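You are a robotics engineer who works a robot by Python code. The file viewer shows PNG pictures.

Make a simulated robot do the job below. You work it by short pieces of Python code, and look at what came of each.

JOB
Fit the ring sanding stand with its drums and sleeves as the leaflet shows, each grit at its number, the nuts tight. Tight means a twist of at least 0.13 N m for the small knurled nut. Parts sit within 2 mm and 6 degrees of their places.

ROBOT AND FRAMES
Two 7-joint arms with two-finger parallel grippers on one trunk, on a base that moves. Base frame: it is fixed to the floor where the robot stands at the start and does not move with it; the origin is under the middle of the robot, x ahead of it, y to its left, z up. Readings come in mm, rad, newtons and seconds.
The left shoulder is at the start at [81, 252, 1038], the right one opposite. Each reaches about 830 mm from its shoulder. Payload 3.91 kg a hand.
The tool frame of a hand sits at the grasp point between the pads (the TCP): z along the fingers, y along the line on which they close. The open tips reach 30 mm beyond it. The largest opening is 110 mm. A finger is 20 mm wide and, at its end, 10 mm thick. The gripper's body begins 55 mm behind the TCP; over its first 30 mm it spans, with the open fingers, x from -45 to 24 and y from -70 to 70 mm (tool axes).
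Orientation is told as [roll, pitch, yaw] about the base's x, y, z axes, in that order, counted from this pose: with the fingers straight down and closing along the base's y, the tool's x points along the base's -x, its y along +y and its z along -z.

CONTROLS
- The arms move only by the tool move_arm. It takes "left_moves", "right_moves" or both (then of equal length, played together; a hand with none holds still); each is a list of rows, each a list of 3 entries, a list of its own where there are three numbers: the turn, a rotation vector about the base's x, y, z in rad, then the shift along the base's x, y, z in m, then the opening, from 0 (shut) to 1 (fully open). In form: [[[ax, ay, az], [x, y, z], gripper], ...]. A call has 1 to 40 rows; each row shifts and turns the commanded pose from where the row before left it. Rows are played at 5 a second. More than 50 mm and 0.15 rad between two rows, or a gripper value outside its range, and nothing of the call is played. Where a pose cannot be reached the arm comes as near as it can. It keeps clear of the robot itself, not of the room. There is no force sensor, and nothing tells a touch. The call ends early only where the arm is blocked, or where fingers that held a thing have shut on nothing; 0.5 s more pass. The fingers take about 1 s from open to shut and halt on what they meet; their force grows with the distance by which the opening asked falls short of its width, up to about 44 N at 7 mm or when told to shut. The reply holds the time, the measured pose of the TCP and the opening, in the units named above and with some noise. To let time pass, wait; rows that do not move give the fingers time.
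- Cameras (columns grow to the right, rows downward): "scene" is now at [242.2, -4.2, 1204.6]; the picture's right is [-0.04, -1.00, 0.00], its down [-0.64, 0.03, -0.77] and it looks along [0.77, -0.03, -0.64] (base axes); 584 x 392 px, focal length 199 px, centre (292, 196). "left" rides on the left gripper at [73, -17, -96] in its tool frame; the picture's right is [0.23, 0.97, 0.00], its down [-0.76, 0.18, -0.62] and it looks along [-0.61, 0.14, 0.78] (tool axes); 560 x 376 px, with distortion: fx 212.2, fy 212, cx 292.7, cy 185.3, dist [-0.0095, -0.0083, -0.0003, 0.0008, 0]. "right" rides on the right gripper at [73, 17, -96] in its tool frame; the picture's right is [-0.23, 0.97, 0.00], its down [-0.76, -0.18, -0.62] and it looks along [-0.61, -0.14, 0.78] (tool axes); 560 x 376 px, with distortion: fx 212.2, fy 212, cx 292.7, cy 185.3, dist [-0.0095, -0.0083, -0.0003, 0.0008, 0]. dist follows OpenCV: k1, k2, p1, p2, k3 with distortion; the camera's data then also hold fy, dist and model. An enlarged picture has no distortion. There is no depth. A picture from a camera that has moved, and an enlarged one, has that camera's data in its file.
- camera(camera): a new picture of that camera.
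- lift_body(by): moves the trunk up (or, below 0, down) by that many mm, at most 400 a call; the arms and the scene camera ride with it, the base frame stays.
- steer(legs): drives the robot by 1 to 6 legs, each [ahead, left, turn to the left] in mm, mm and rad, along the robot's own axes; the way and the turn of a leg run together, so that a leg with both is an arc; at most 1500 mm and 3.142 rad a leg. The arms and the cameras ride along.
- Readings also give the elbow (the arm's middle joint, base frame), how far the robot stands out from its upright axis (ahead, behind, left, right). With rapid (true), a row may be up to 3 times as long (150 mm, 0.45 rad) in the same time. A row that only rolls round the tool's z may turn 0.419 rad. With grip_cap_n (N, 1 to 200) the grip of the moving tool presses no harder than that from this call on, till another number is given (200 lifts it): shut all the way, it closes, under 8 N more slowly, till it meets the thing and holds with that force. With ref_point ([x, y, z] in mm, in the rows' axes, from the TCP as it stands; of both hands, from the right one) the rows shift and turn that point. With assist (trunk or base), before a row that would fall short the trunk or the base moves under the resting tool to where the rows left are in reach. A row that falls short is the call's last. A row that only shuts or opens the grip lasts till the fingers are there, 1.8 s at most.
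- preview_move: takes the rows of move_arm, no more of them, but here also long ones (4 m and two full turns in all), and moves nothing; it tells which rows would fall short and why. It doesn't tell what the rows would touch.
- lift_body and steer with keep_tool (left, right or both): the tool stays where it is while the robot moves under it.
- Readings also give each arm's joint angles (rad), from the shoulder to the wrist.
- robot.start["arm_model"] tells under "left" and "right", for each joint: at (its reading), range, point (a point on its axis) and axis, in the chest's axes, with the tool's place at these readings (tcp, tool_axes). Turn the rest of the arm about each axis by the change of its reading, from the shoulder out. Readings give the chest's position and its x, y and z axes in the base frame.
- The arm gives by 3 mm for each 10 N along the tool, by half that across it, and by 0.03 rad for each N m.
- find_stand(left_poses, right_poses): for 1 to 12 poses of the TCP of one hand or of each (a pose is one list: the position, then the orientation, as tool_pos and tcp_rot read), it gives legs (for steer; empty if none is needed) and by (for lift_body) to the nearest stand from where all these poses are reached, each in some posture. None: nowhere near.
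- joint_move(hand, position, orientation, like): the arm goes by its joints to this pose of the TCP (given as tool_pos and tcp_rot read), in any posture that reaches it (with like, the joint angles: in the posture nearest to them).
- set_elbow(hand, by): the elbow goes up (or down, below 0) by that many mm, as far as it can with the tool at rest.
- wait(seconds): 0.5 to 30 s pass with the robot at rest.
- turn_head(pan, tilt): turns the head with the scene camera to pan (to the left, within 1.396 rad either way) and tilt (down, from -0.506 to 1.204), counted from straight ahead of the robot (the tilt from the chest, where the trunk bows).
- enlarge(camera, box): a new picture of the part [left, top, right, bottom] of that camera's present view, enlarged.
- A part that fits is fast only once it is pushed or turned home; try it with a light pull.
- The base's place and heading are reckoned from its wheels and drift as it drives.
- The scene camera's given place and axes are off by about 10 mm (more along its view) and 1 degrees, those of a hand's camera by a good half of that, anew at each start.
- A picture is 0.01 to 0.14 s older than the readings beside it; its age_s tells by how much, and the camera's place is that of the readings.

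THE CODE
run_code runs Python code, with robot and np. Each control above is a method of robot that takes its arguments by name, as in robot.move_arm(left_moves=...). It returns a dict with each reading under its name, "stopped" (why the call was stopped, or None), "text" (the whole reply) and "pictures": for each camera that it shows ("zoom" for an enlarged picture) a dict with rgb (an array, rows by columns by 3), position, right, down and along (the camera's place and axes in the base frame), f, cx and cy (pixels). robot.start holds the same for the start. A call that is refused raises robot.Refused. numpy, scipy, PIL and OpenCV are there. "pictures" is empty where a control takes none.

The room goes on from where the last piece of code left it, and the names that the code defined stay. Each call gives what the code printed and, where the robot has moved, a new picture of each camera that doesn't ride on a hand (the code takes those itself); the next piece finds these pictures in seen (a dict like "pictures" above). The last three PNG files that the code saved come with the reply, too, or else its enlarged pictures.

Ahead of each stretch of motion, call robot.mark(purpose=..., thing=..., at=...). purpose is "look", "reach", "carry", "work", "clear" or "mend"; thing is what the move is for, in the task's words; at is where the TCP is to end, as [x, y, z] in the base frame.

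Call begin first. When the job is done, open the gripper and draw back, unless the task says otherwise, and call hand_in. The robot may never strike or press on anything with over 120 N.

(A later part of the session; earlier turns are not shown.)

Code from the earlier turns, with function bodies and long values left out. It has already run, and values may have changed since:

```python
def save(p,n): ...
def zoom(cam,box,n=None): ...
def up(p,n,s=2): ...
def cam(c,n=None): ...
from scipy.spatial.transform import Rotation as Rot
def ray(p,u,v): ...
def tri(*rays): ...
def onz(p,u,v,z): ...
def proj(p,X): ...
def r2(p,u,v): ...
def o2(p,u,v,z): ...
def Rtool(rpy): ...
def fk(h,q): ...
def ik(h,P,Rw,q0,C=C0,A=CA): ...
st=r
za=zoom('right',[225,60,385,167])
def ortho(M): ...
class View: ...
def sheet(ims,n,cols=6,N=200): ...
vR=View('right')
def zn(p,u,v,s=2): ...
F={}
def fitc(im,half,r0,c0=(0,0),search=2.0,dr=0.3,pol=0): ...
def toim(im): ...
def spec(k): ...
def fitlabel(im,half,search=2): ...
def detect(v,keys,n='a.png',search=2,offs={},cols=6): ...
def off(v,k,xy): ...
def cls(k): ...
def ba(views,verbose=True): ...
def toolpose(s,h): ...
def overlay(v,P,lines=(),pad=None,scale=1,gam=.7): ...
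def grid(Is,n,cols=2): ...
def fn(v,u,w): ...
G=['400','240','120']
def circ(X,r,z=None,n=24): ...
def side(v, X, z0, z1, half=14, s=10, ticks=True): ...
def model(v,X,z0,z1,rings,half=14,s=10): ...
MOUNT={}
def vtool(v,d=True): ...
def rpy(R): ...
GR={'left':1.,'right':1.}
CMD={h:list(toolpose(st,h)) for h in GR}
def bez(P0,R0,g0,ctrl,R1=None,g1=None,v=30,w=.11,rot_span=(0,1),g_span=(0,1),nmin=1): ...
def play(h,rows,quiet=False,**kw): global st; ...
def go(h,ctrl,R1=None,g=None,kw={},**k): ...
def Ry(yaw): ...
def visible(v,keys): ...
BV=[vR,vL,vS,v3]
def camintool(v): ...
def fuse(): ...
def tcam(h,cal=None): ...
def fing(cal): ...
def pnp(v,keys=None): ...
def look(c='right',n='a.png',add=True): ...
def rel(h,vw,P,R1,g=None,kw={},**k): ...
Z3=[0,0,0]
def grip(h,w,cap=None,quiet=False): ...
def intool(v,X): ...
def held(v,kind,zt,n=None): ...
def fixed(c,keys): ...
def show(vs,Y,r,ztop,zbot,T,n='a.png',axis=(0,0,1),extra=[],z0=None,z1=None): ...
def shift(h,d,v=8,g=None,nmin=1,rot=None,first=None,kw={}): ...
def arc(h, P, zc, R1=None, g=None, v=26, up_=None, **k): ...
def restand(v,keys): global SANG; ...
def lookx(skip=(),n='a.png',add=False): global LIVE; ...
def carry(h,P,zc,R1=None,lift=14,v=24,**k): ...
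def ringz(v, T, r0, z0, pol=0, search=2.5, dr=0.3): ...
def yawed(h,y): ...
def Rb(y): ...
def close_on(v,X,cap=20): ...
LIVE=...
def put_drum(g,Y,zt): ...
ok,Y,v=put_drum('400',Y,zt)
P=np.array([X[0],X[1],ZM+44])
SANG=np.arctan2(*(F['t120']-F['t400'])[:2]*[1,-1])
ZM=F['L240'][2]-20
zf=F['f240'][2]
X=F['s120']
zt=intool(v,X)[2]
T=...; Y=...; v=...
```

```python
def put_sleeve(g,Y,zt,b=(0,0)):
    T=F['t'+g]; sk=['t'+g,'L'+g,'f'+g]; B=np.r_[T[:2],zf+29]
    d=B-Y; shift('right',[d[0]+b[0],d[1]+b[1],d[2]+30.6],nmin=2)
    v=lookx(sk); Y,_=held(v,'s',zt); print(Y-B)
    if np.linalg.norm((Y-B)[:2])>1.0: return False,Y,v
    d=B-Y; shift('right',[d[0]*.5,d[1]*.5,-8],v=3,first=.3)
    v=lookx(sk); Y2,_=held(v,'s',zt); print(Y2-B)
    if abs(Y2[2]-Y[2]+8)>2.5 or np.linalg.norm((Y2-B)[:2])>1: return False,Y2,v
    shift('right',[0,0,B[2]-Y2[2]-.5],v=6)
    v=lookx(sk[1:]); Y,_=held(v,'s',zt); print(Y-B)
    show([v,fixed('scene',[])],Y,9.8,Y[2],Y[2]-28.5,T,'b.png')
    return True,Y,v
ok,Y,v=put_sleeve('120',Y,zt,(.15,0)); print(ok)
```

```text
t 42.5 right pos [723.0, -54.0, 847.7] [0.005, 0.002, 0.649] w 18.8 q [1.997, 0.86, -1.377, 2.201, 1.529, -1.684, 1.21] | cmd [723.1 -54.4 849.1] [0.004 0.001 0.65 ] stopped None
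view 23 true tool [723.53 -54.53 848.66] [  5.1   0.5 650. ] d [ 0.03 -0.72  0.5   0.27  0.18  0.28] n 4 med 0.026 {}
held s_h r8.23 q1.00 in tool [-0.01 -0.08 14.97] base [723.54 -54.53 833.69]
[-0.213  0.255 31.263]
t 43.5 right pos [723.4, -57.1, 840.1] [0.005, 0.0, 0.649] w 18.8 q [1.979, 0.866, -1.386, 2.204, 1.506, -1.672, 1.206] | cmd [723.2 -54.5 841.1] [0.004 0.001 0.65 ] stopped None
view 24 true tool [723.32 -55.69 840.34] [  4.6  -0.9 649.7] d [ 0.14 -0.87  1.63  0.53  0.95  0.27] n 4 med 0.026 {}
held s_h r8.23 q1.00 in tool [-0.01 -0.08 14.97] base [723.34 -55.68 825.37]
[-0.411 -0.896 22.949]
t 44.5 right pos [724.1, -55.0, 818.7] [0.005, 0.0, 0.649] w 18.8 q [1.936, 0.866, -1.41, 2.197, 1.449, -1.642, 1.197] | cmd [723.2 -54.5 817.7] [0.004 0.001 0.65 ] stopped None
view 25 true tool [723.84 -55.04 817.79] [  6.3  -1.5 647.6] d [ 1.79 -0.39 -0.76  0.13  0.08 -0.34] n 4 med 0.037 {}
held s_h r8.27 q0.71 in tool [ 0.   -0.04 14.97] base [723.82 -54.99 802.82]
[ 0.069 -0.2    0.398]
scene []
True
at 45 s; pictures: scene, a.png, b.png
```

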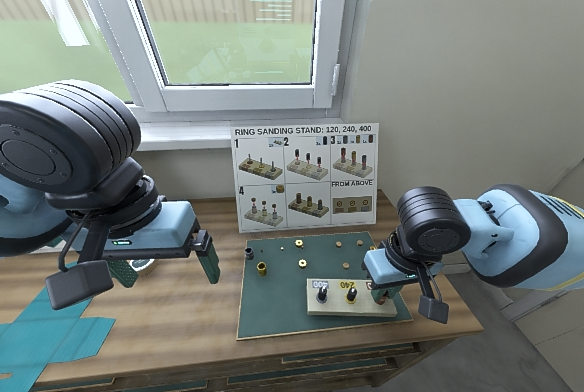

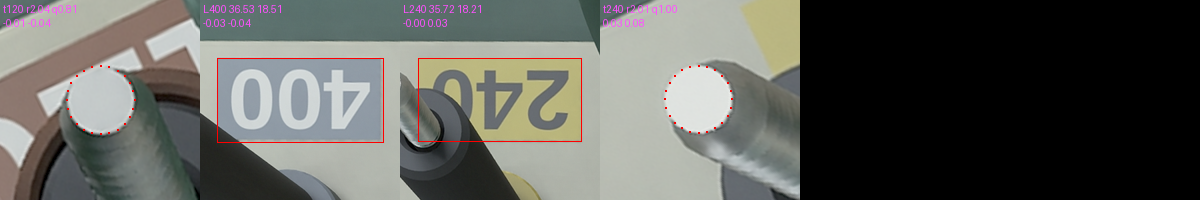

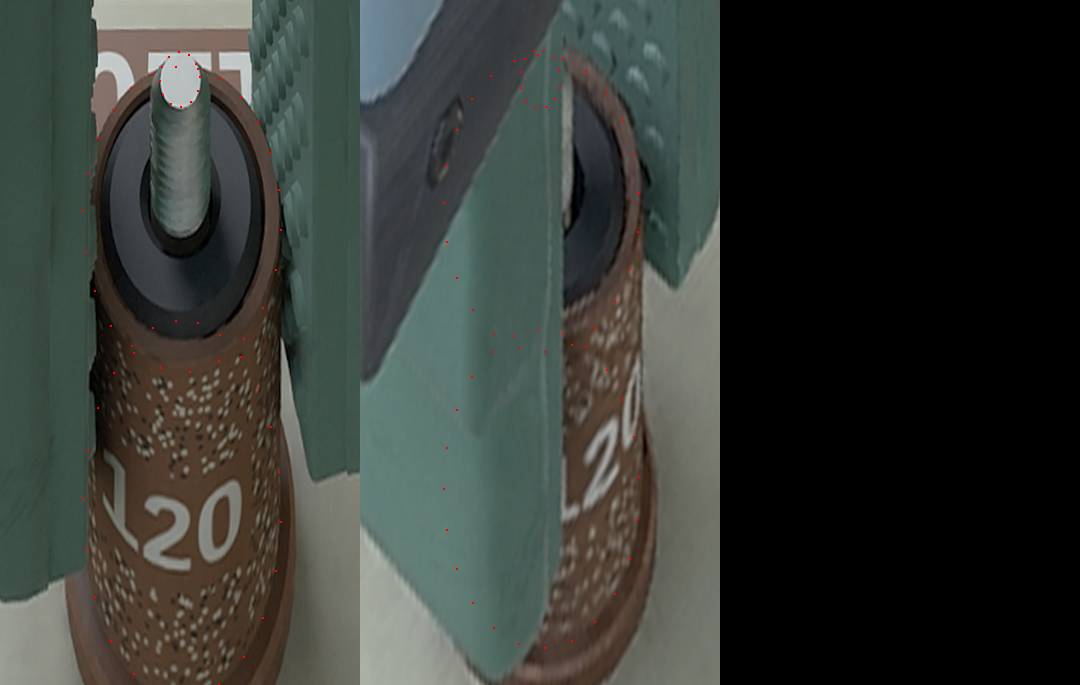

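```python
def play2(rl,rr,**kw):
    global st
    n=max(len(rl),len(rr)); rl=rl+[[Z3,Z3,rl[-1][2]]]*(n-len(rl)); rr=rr+[[Z3,Z3,rr[-1][2]]]*(n-len(rr))
    st=robot.move_arm(left_moves=rl,right_moves=rr,**kw)
    for h,rows in(('left',rl),('right',rr)):
        GR[h]=rows[-1][2]
        for r_ in rows: CMD[h][0]=Rot.from_rotvec(r_[0]).as_matrix()@CMD[h][0]; CMD[h][1]=CMD[h][1]+np.array(r_[1])*1000
        print('t',st['t'],h,'pos',st[h+'_tool_pos'],st[h+'_tcp_rot'],'w',st[h+'_gripper_width'],'q',st[h+'_joint angles'],'| cmd',CMD[h][1].round(1),rpy(CMD[h][0]),'stopped',st['stopped'])
def rows_(h,ctrl,R1=None,g=None,**k):
    R,t=CMD[h]; return bez(t,R,GR[h],ctrl,R1,None if g is None else g/110,**k)
robot.mark(purpose='clear',thing='120 sleeve',at=[850,-140,875])
grip('right',34)
t=CMD['right'][1]
rr=rows_('right',[[t[0],t[1],875],[t[0],t[1],880],[790,-100,880],[850,-140,875]],None,v=22)
X=F['s240']; P=np.array([X[0],X[1],ZM+44])
rl=rows_('left',[[620,216,935],[P[0],P[1],900],[P[0],P[1],860],[P[0],P[1],830],P],Ry(.1),36,v=22,rot_span=(0,.7),g_span=(0,.6))
print(robot.preview_move(left_moves=rl)['text'],robot.preview_move(right_moves=rr)['text'])
robot.mark(purpose='reach',thing='240 sleeve',at=P.tolist())
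play2(rl,rr)
def lookx(skip=(),n='a.png',add=False,h='right'):
    global LIVE
    L=LIVE; LIVE=[k for k in L if k not in skip]
    try: return look(h,n,add)
    finally: LIVE=L
v=lookx(h='left',add=True); print(intool(v,X)); up(v.full,'b.png')
```

```text
t 45.1 right pos [724.3, -54.1, 815.8] [0.004, 0.0, 0.649] w 33.7 q [1.932, 0.866, -1.414, 2.197, 1.443, -1.639, 1.197] | cmd [723.2 -54.5 817.7] [0.004 0.001 0.65 ] stopped None
every row is in reach every row is in reach
t 48.0 left pos [668.1, 203.7, 794.8] [0.006, 0.001, 0.101] w 36.6 q [2.023, 0.374, -1.56, 1.7, 1.438, -1.553, 0.899] | cmd [669.1 202.5 794.2] [0.  0.  0.1] stopped None
t 48.0 right pos [848.2, -142.6, 875.5] [0.006, -0.001, 0.648] w 33.7 q [2.007, 1.107, -1.297, 1.939, 1.56, -1.721, 0.702] | cmd [ 850. -140.  875.] [0.004 0.001 0.65 ] stopped None
view 26 true tool [667.58 202.42 795.06] [  5.5   0.8 102.5] d [-0.84  0.77  0.78 -0.53  0.01 -0.09] n 2 med 0.013 {}
[-1.514 -0.143 16.031]
at 48 s; pictures: scene, a.png, b.png
```

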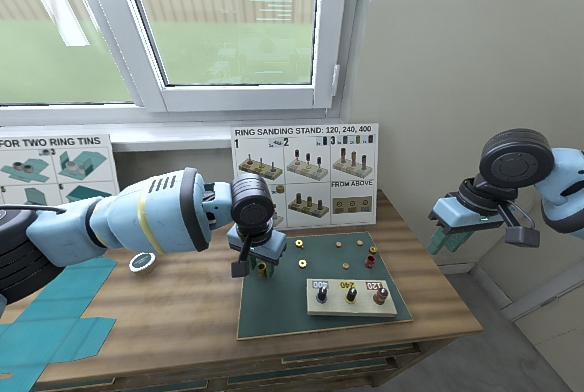

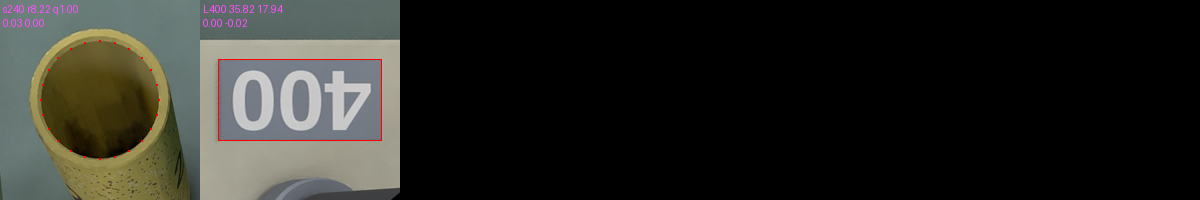

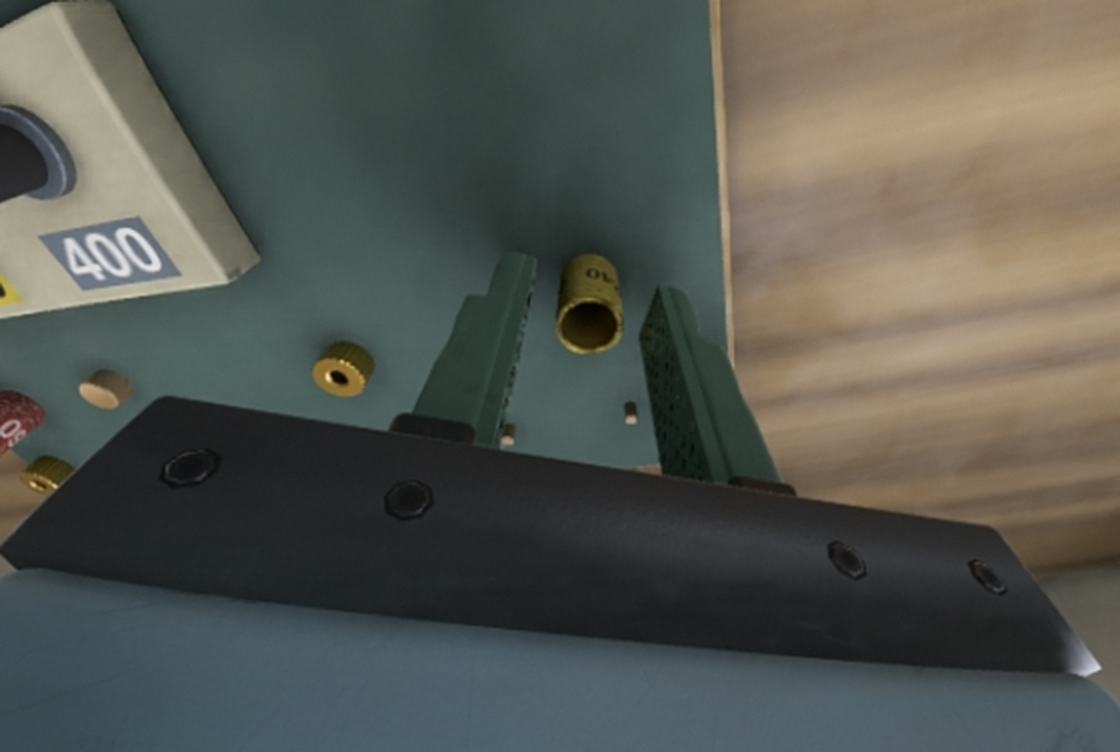

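```python
detect(v,['nutB'],None,1.5); pnp(v); vp=v
grip('left',0,15); LIVE.remove('s240')
v=lookx(h='left'); detect(v,['nutB'],None,1.5); pnp(v); zt=intool(v,X)[2]; print(zt,intool(vp,X)); held(v,'s',zt); vq=v
if st['left_gripper_width']>15:
    T=F['t240']
    robot.mark(purpose='carry',thing='240 sleeve',at=[T[0],T[1],818])
    carry('left',[T[0]-1.5,T[1],zf+30+29+zt+7],893,v=26)
    v=lookx(['t240','L240'],h='left',add=True); ba(BV); pnp(vq); zt=intool(vq,F['s240'])[2]; T=F['t240']; zf=F['f240'][2]
    Y,im=held(v,'s',zt); print(Y-T)
    show([v,fixed('scene',[])],Y,9.8,Y[2],Y[2]-28.5,T,'b.png',extra=[circ(T,8,zf+1)],z0=zf-15)
```

```text
view 26 true tool [667.59 202.41 795.04] [  5.5   0.8 102.4] d [-0.88  0.73  0.7  -0.52  0.01 -0.11] n 3 med 0.03 {}
t 49.5 left pos [668.1, 203.8, 794.7] [0.006, 0.001, 0.101] w 18.8 q [2.023, 0.374, -1.56, 1.7, 1.436, -1.553, 0.899] | cmd [669.1 202.5 794.2] [0.  0.  0.1] stopped None
view 27 true tool [667.84 202.35 794.91] [  6.3   0.6 100.9] d [-0.01  0.73 -0.74 -0.31 -0.12 -0.12] n 1 med 0.003 {}
view 27 true tool [667.75 202.39 794.89] [  6.    1.  101.5] d [-0.43  1.12 -0.24 -0.35 -0.09 -0.1 ] n 2 med 0.03 {}
15.858159482628265 [-1.502 -0.133 16.016]
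held s_h r8.27 q1.00 in tool [-1.88  0.23 15.86] base [669.57 202.9  779.03]
t 52.8 left pos [693.7, -2.1, 854.2] [-0.001, 0.0, 0.101] w 18.8 q [2.114, -0.148, -1.515, 1.47, 1.522, -1.628, 1.185] | cmd [695.8  -1.3 855.3] [0.  0.  0.1] stopped None
view 28 true tool [693.94  -1.57 854.95] [ -2.    0.1 101.1] d [-1.78  0.68 -0.03 -0.05  1.4   0.45] n 7 med 0.051 {}
cost 68.9 dof 218
left [ 3.68 -3.17 -5.26 -3.48  4.19 10.54  0.85] +- [2.  1.5 1.5 0.3 0.3 0.5 2. ]
right [-2.71 -3.84  3.57 -1.08  1.85 -8.98 -0.75] +- [1.4 1.2 1.3 0.2 0.3 0.5 1.5]
scene [10.71  8.83  0.04 -2.34  2.21  1.07  1.95] +- [2.6 2.4 2.3 0.9 0.9 1.1 2.2]
0 right [-0.81 -0.37  0.08  0.21 -0.35  0.11] med 0.04 {}
1 left [ 1.49  0.71 -0.5   0.01  0.09 -0.09] med 0.05 {}
2 scene [ 0.   -0.25 -0.14 -0.01  0.01 -0.01] med 0.07 {}
3 right [-0.34  0.01  0.32 -0.39  0.04  0.18] med 0.02 {}
4 right [-0.27 -0.46  0.02  0.14 -0.08  0.65] med 0.02 {}
5 right [-0.21 -0.16  0.83 -0.17 -0.24  0.21] med 0.03 {}
6 right [-0.02 -1.2   0.12  0.36 -0.42 -0.69] med 0.03 {}
9 right [-0.16  1.2  -0.95 -0.41 -0.06 -0.24] med 0.03 {}
14 right [-0.1  -0.95 -0.5   0.52  0.1   0.12] med 0.03 {}
16 right [-0.65  0.07 -0.8   0.05  0.18 -0.32] med 0.04 {}
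20 right [-0.01  0.26  0.17 -0.01  0.04  0.07] med 0.02 {}
26 left [-0.2   0.71  0.2  -0.3  -0.1  -0.28] med 0.05 {}
28 left [ 0.36  0.13  0.46 -0.03  0.78  0.31] med 0.07 {}
view 27 true tool [667.91 202.37 794.76] [  6.4   0.7 101.2] d [ 0.08  0.87 -0.53 -0.22 -0.14 -0.26] n 2 med 0.017 {}
held s_h r8.27 q0.86 in tool [-1.78  0.36 15.77] base [695.75  -1.4  839.14]
[-1.585  0.046 24.324]
scene []
at 53 s; pictures: scene, a.png, b.png
```

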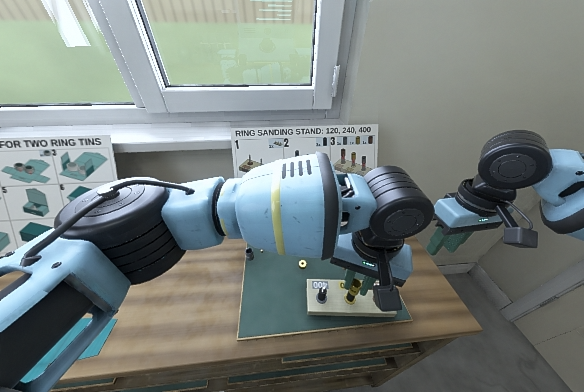

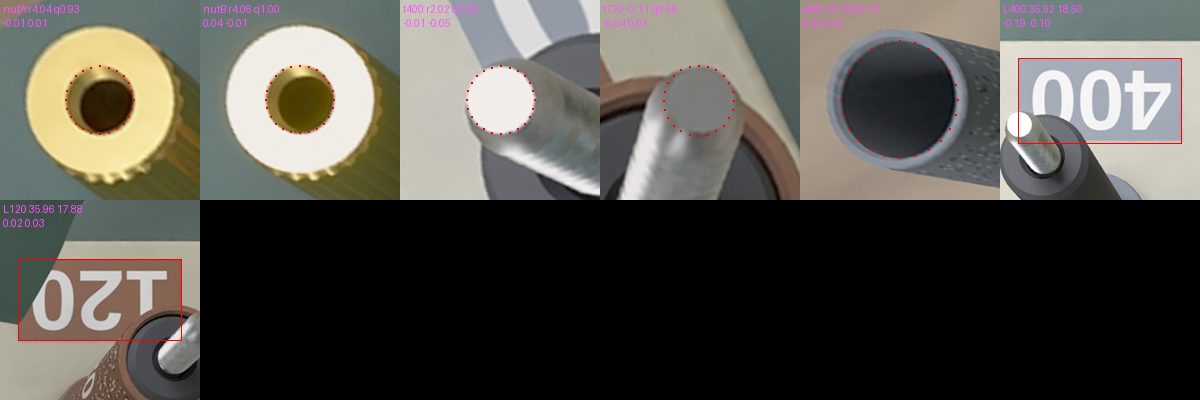

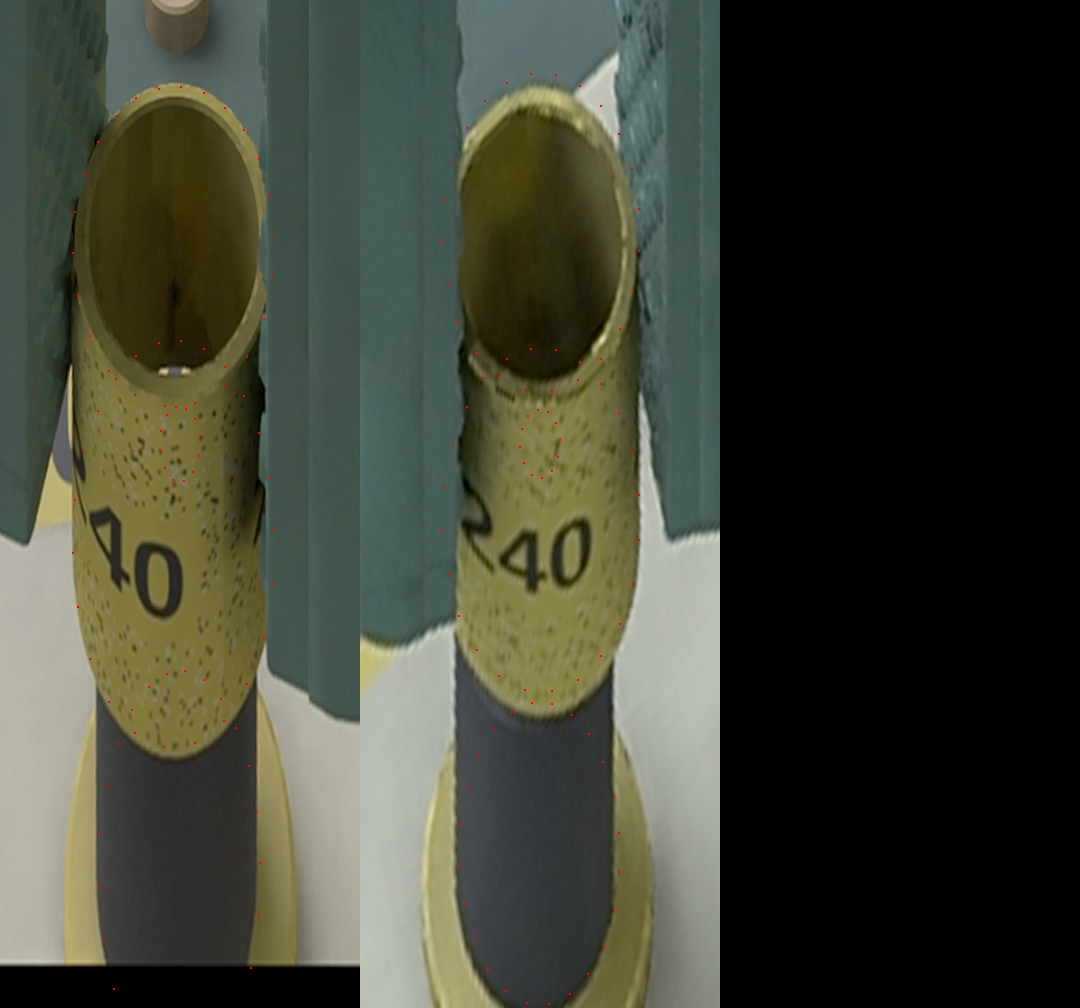

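```python
def put_sleeve(h,g,Y,zt,b=(0,0)):
    T=F['t'+g]; sk=['t'+g,'L'+g,'f'+g]; B=np.r_[T[:2],zf+29]
    d=B-Y; shift(h,[d[0]+b[0],d[1]+b[1],d[2]+31],nmin=2)
    v=lookx(sk,h=h); Y,_=held(v,'s',zt); print(Y-B)
    if np.linalg.norm((Y-B)[:2])>1.0: return False,Y,v
    d=B-Y; shift(h,[d[0]*.6,d[1]*.6,-8],v=3,first=.3)
    v=lookx(sk,h=h); Y2,_=held(v,'s',zt); print(Y2-B)
    if abs(Y2[2]-Y[2]+8)>2.5 or np.linalg.norm((Y2-B)[:2])>1: return False,Y2,v
    shift(h,[0,0,B[2]-Y2[2]-.5],v=6)
    v=lookx(sk[1:],h=h); Y,_=held(v,'s',zt); print(Y-B)
    show([v,fixed('scene',[])],Y,9.8,Y[2],Y[2]-28.5,T,'b.png')
    return True,Y,v
ok,Y,v=put_sleeve('left','240',Y,zt,(0,.2)); print(ok)
```

```text
t 53.4 left pos [695.8, -1.1, 847.6] [-0.001, 0.0, 0.101] w 18.8 q [2.103, -0.148, -1.522, 1.461, 1.513, -1.62, 1.178] | cmd [697.4  -1.1 849.4] [0.  0.  0.1] stopped None
view 29 true tool [696.17  -1.28 848.97] [ -0.4  -0.7 101.8] d [-0.09  0.29 -0.36  0.18  0.08  0.89] n 6 med 0.03 {}
held s_h r8.26 q0.86 in tool [-1.79  0.36 15.77] base [697.92  -0.74 833.21]
[ 0.58   0.702 30.903]
t 54.3 left pos [695.5, -2.0, 841.9] [-0.001, 0.0, 0.101] w 18.8 q [2.093, -0.15, -1.531, 1.461, 1.503, -1.611, 1.178] | cmd [697.   -1.5 841.4] [0.  0.  0.1] stopped None
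view 30 true tool [696.09  -1.42 841.77] [  0.3   0.5 101.5] d [ 1.    1.35  0.46 -0.19  0.7  -0.64] n 6 med 0.044 {}
held s_h r8.27 q0.86 in tool [-1.78  0.35 15.76] base [697.82  -0.88 826.  ]
[ 0.48   0.558 23.699]
t 55.6 left pos [695.5, -2.6, 816.7] [-0.001, -0.002, 0.099] w 18.8 q [2.075, -0.148, -1.576, 1.459, 1.489, -1.567, 1.178] | cmd [697.   -1.5 817.2] [0.  0.  0.1] stopped None
view 31 true tool [696.41  -0.76 816.26] [  4.2  -1.8 102.1] d [ 4.89  0.85  1.93  1.19  1.77 -1.45] n 5 med 0.082 {'t400': 0.48, 't240': 0.71}
held s_h r8.31 q0.81 in tool [-1.74  0.32 15.77] base [698.13  -0.2  800.49]
[ 0.797  1.244 -1.814]
scene []
True
at 56 s; pictures: scene, a.png, b.png
```

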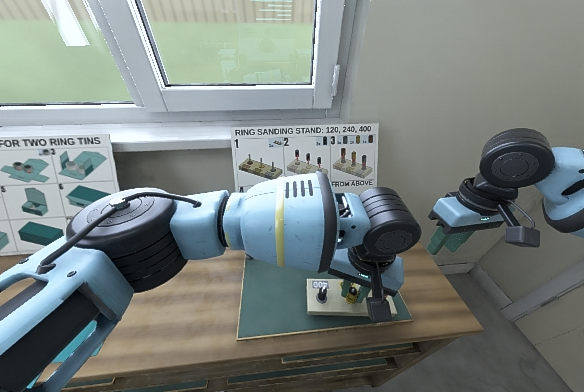

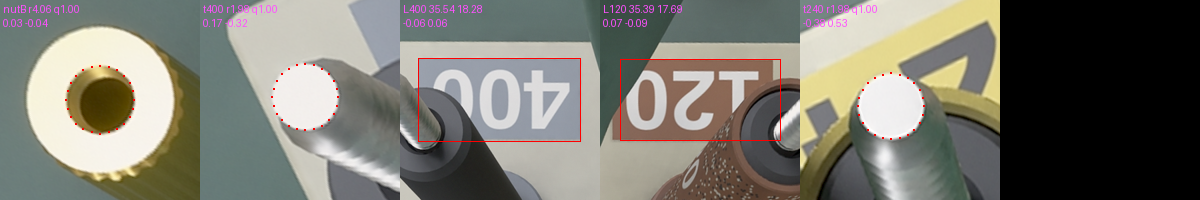

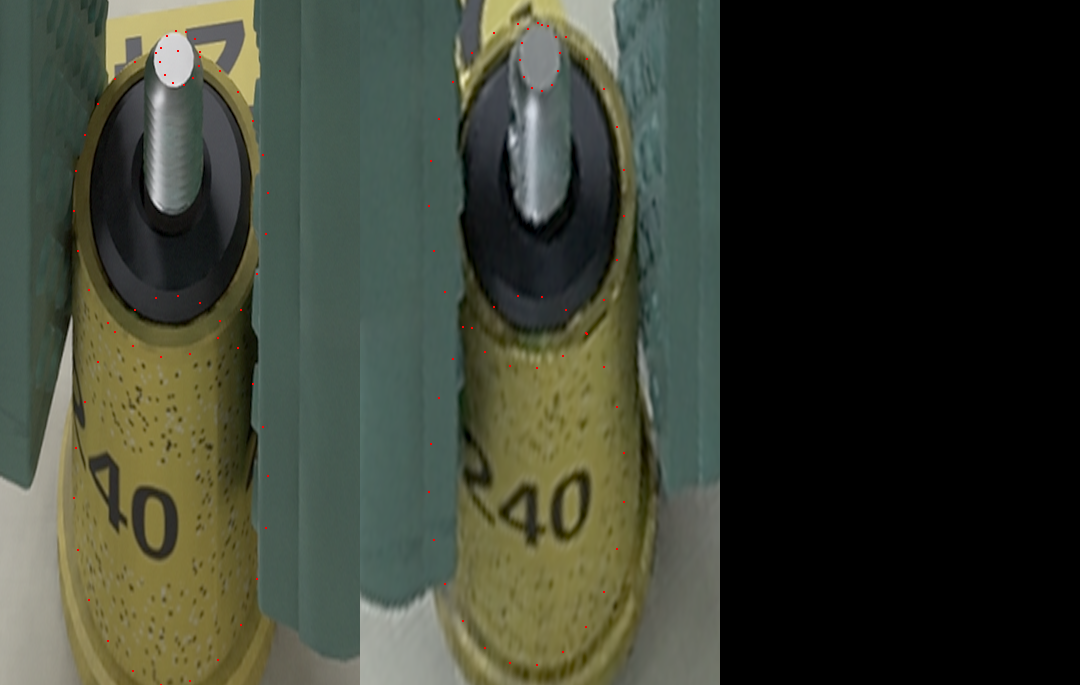

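```python
robot.mark(purpose='clear',thing='240 sleeve',at=[T[0],T[1],860])
grip('left',36)
X=F['s400']; P=np.array([X[0],X[1],ZM+44])
robot.mark(purpose='reach',thing='400 sleeve',at=P.tolist())
carry('left',P+[1,0,-.5],872,Ry(.1),lift=16,v=28)
v=lookx(h='left'); print(intool(v,X)); up(v.full,'b.png')
s=fixed('scene',['L400','L240','L120','t400','nutB','nutA','nutC','s60']); pnp(s,['nutB','nutA','nutC','s60']); 
print([i[0].replace('\n',' | ') for i in detect(s,['L400','L240','L120','t400'],None,1)])
grid([model(s,F['t'+g],zf-22,zf+50,[(9.8,zf+.5),(9.8,zf+28.7)],18) for g in G],'c.png',3)
```

```text
t 56.2 left pos [695.7, -2.2, 815.5] [-0.001, -0.002, 0.101] w 35.6 q [2.073, -0.148, -1.578, 1.459, 1.487, -1.566, 1.178] | cmd [697.   -1.5 817.2] [0.  0.  0.1] stopped None
t 59.7 left pos [689.6, 259.0, 792.3] [-0.001, 0.0, 0.099] w 35.6 q [2.035, 0.412, -1.557, 1.553, 1.457, -1.531, 0.712] | cmd [691.9 256.5 793.7] [0.  0.  0.1] stopped None
view 32 true tool [691.57 257.2  793.79] [-1.9 -3.2 99.7] d [-0.56 -2.68 -0.75  1.35 -0.6   0.49] n 2 med 0.026 {}
[ 0.771 -0.633 14.802]
scene ['L400 35.88 17.89 | 0.05 0.03', 'L240 35.83 17.85 | 0.09 0.01', 'L120 35.85 17.87 | 0.12 -0.04', 't400 r2.07 q0.96 | -0.01 0.04', 'nutB r3.96 q0.83 | 0.05 0.08', 'nutA r3.93 q0.69 | 0.08 0.13', 'nutC r4.00 q0.64 | 0.22 -0.03', 's60 r8.14 q0.81 | 0.05 -0.01']
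Traceback (most recent call last):
  File "code42", line 8, in <module>
    s=fixed('scene',['L400','L240','L120','t400','nutB','nutA','nutC','s60']); pnp(s,['nutB','nutA','nutC','s60']);
                                                                               ~~~^^^^^^^^^^^^^^^^^^^^^^^^^^^^^^^^
  File "code21", line 33, in pnp
    e=np.linalg.norm(v.nrm(X)-ob,axis=1)*dep; R,t=vtool(v)
                                                  ~~~~~^^^
  File "code19", line 8, in vtool
    Rm,tm=MOUNT[v.c]; R=(Rot.from_rotvec(v.d[:3]).as_matrix() if d else np.eye(3))@v.R@Rm.T
          ~~~~~^^^^^
KeyError: 'scene'
at 60 s; pictures: scene, a.png, b.png
```

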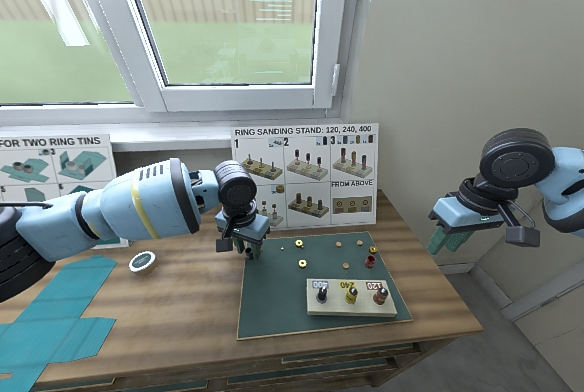

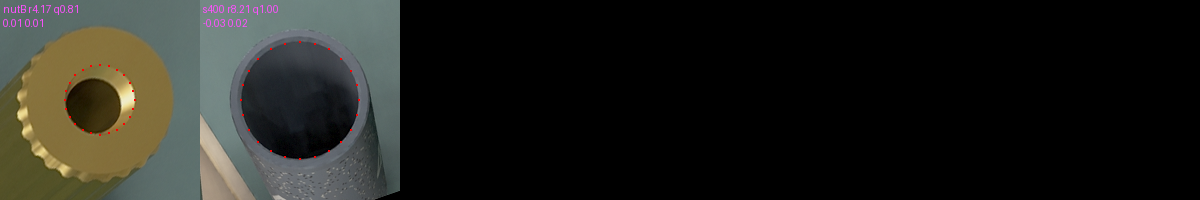

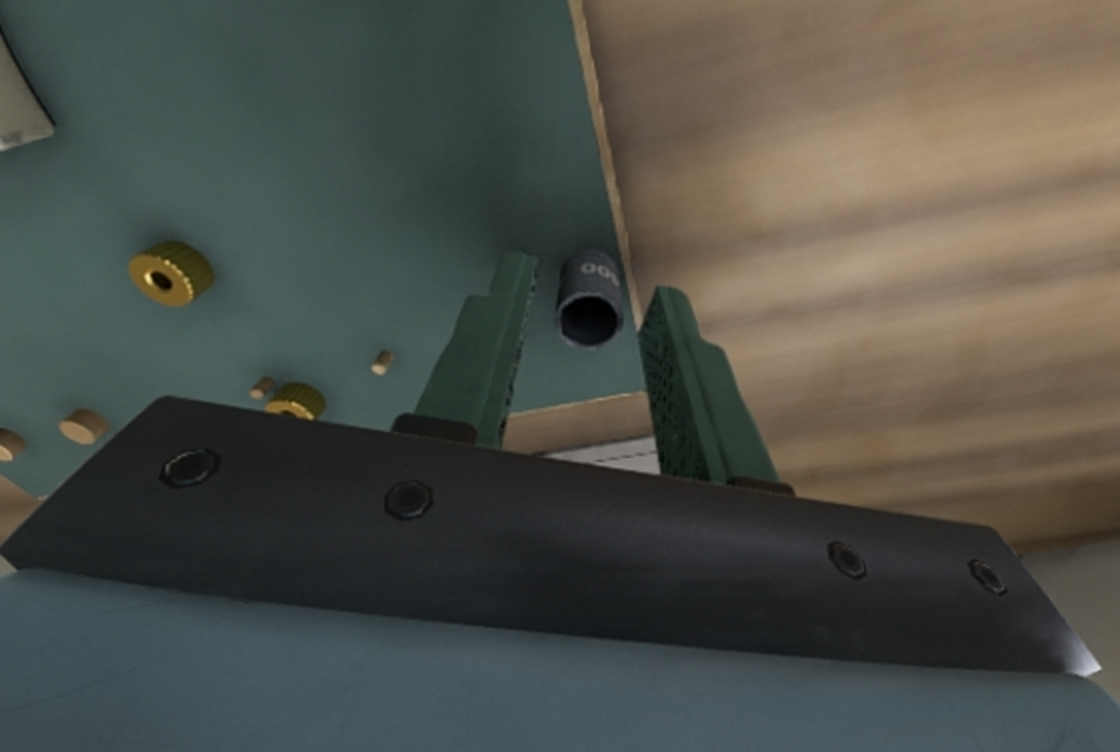

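```python
MOUNT['scene']=(np.eye(3),np.zeros(3))
grid([model(s,F['t'+g],zf-22,zf+50,[(9.8,zf+.5),(9.8,zf+28.7)],18) for g in G],'c.png',3)
vp=v
grip('left',0,15); LIVE.remove('s400')
v=lookx(h='left'); zt=intool(v,X)[2]; print(zt,intool(vp,X)); held(v,'s',zt); vq=v
if st['left_gripper_width']>15:
    T=F['t400']
    robot.mark(purpose='carry',thing='400 sleeve',at=[T[0],T[1],817])
    carry('left',[T[0]+1.5,T[1]+.2,zf+30+29+zt+7],893,v=26)
    v=lookx(['t400','L400'],h='left')
    Y,im=held(v,'s',zt); print(Y-T)
    show([v,fixed('scene',[])],Y,9.8,Y[2],Y[2]-28.5,T,'b.png',extra=[circ(T,8,zf+1)],z0=zf-15)
```

```text
t 61.3 left pos [689.6, 259.1, 792.4] [-0.001, -0.002, 0.099] w 19.1 q [2.035, 0.412, -1.557, 1.553, 1.457, -1.531, 0.712] | cmd [691.9 256.5 793.7] [0.  0.  0.1] stopped None
view 33 true tool [690.84 257.7  794.17] [ -3.1  -4.3 101.3] d [-1.8  -2.63  0.89  0.69 -0.21  0.78] n 1 med 0.093 {}
15.1831641037806 [ 0.771 -0.633 14.802]
held s_h r8.27 q1.00 in tool [ 0.55  0.29 15.18] base [690.33 257.89 778.99]
t 64.5 left pos [671.1, 51.3, 851.7] [-0.001, 0.0, 0.101] w 19.1 q [2.121, 0.028, -1.52, 1.653, 1.536, -1.621, 1.192] | cmd [672.3  52.5 854.5] [0.  0.  0.1] stopped None
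view 34 true tool [671.23  51.37 852.16] [  0.1  -0.8 100.3] d [ 0.88  0.29 -0.73  0.55  0.38  0.01] n 4 med 0.063 {}
held s_h r8.28 q0.86 in tool [ 0.52  0.31 15.18] base [670.69  51.63 836.98]
[-0.115 -0.653 22.159]
scene []
at 64 s; pictures: scene, c.png, a.png, b.png
```

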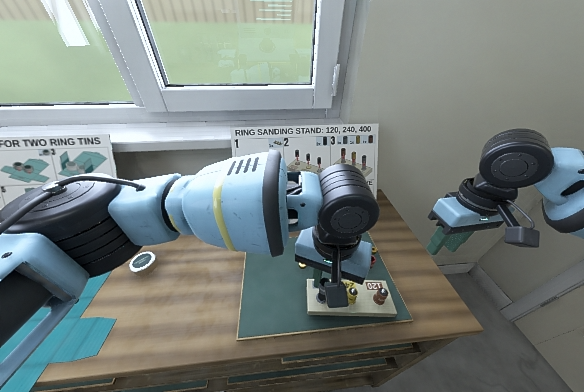

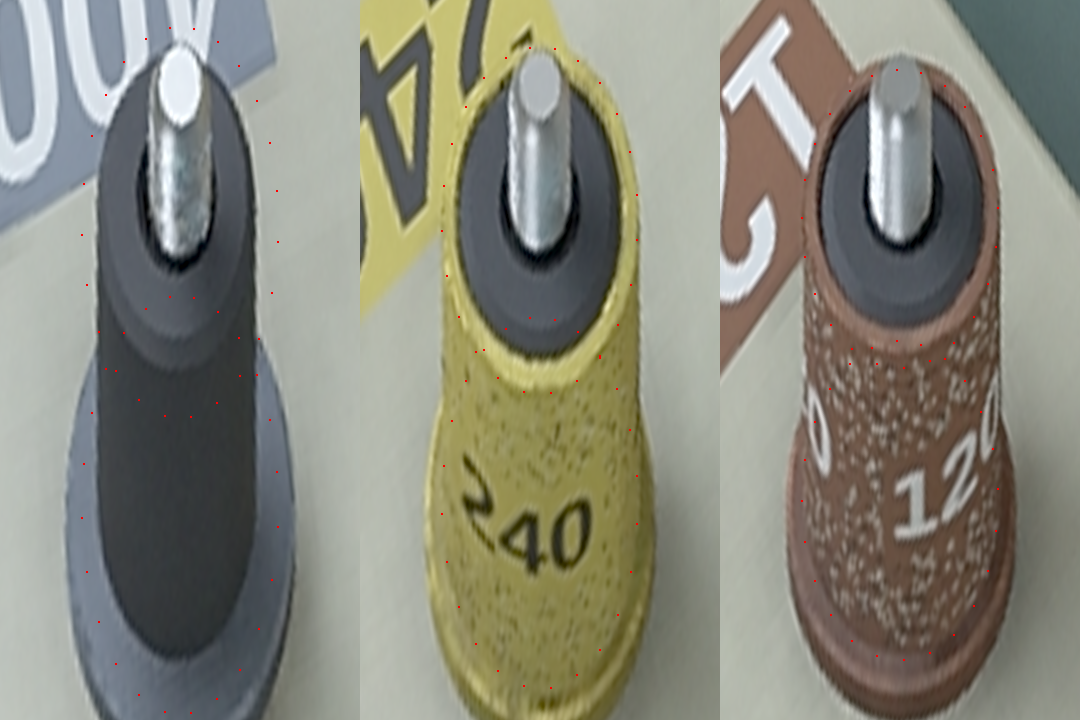

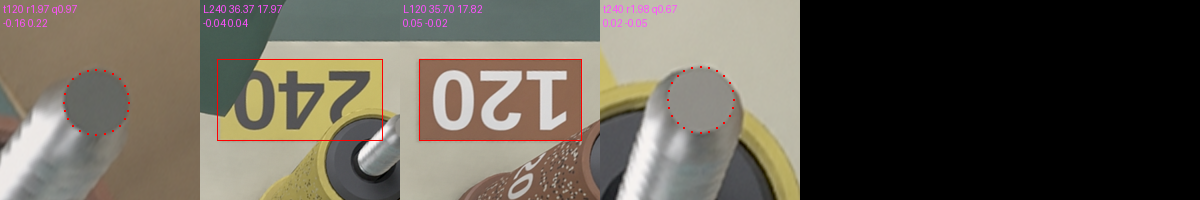

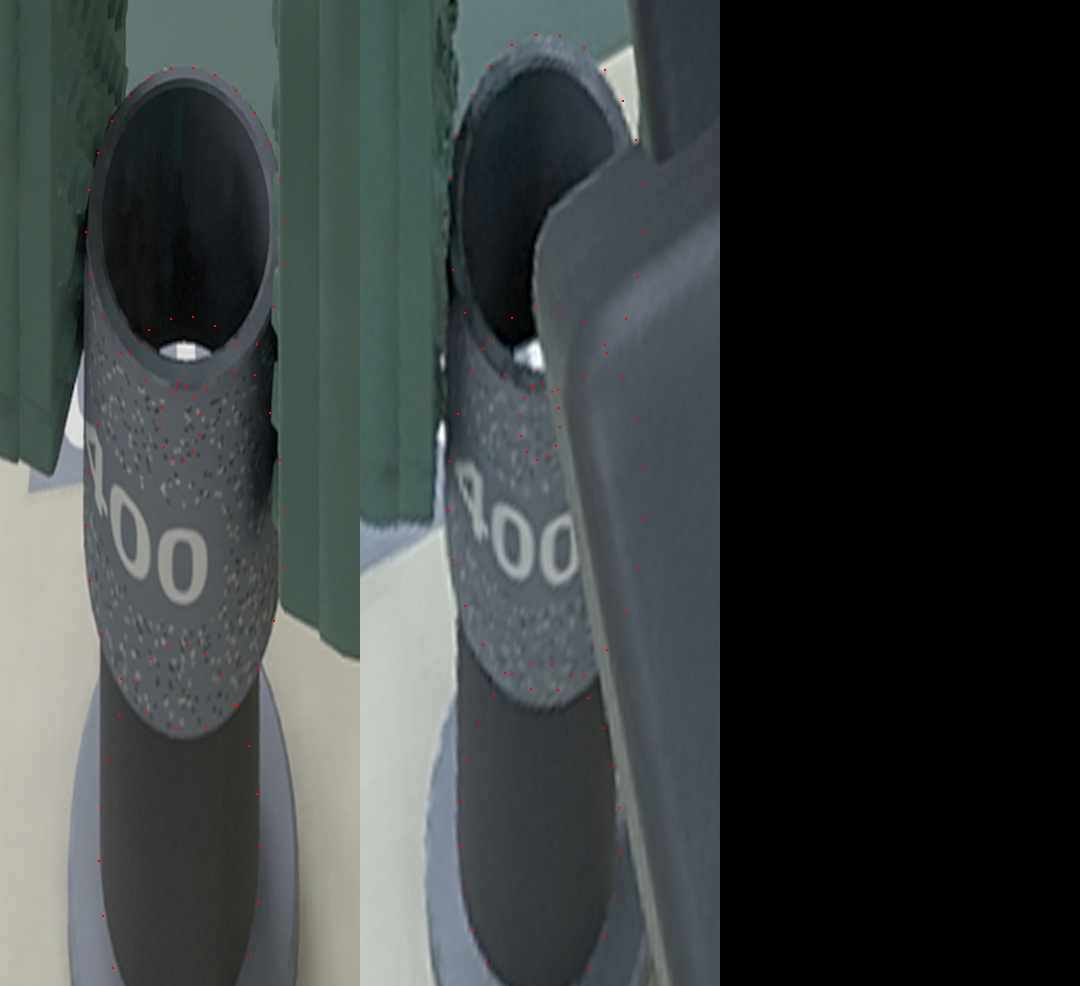

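```python
LIVE.remove('L240'); 
ok,Y,v=put_sleeve('left','400',Y,zt,(-.1,-.2)); print(ok); LIVE.append('L240'); up(v.full,'c.png')
```

```text
t 65.2 left pos [669.7, 53.3, 849.1] [-0.001, -0.002, 0.099] w 19.1 q [2.115, 0.031, -1.524, 1.653, 1.532, -1.618, 1.19] | cmd [672.3  52.9 850.8] [0.  0.  0.1] stopped None
view 35 true tool [671.06  52.36 849.79] [ -0.7  -1.  100.6] d [-0.1   0.93  0.18  0.94  0.16  0.42] n 3 med 0.036 {}
held s_h r8.28 q0.88 in tool [ 0.52  0.31 15.18] base [670.53  52.61 834.61]
[-0.272  0.327 32.305]
t 66.1 left pos [672.4, 52.8, 841.1] [-0.001, 0.0, 0.101] w 19.1 q [2.101, 0.031, -1.534, 1.649, 1.518, -1.609, 1.187] | cmd [672.5  52.7 842.8] [0.  0.  0.1] stopped None
view 36 true tool [672.17  52.64 841.55] [ -0.9  -0.1 100.9] d [-0.36  0.98 -0.59  0.41  0.02  0.32] n 3 med 0.023 {}
held s_h r8.29 q0.89 in tool [ 0.53  0.32 15.18] base [671.61  52.89 826.37]
[ 0.807  0.61  24.066]
False
at 66 s; pictures: scene, a.png, c.png
```

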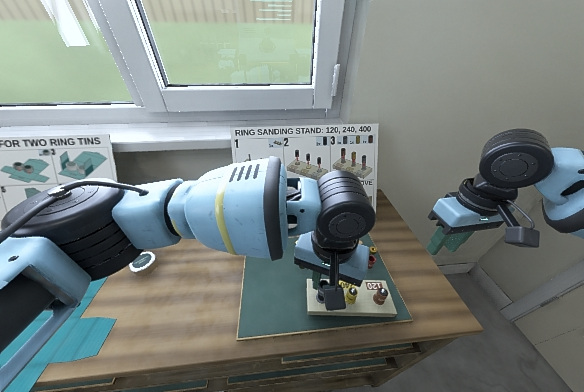

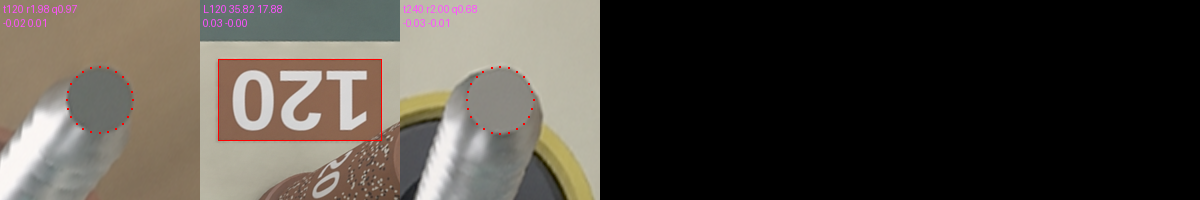

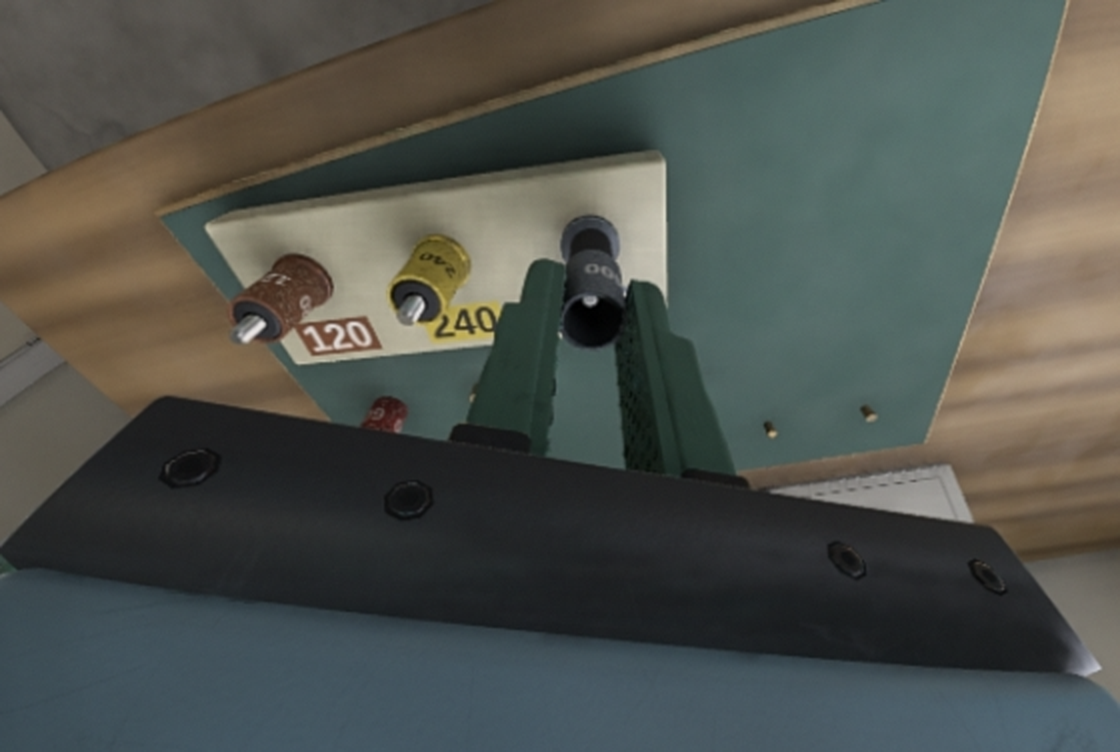

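```python
detect(v,['t400'],None,1); pnp(v); Y,_=held(v,'s',zt); B=np.r_[T[:2],zf+29]; print(Y-B)
d=B-Y
shift('left',[d[0]*.5,d[1]*.5,d[2]-.5],v=6,first=.2)
v=lookx(['L400','L240'],h='left'); Y,_=held(v,'s',zt); print(Y-B)
show([v,fixed('scene',[])],Y,9.8,Y[2],Y[2]-28.5,T,'b.png')
# the stand's outline
ex=np.array([np.cos(SANG),np.sin(SANG),0]);ey=np.array([-ex[1],ex[0],0])
for u,w in[(41,287),(158,623),(1046,491),(1076,105)]:
    Q=vR.onz(zn(za,u,w),F['L240'][2]-.5)-F['t240']; print(round(Q@ex,1),round(Q@ey,1))
zz=zoom('scene',[410,120,584,262]); up(zz,'c.png')
```

```text
view 36 true tool [671.96  52.75 841.74] [ -1.2  -0.  101.1] d [-0.6   1.03 -0.38  0.21  0.14  0.52] n 4 med 0.043 {}
held s_h r8.29 q0.89 in tool [ 0.53  0.32 15.18] base [671.4   53.   826.56]
[ 0.598  0.72  24.255]
t 67.6 left pos [671.3, 53.8, 818.4] [-0.003, -0.002, 0.099] w 19.1 q [2.075, 0.035, -1.574, 1.649, 1.489, -1.566, 1.185] | cmd [672.2  52.4 818.1] [0.  0.  0.1] stopped None
view 37 true tool [671.35  52.97 819.22] [-4.1 -2.7 99.8] d [-0.97 -0.07  0.12 -0.13 -0.35  0.04] n 2 med 0.011 {}
held s_h r8.30 q0.83 in tool [ 0.58  0.31 15.18] base [670.79  53.16 804.03]
[-0.02   0.878  1.727]
scene []
-26.0 -88.8
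42.1 -88.2
42.2 89.6
-26.0 89.3
at 68 s; pictures: scene, a.png, b.png, c.png
```

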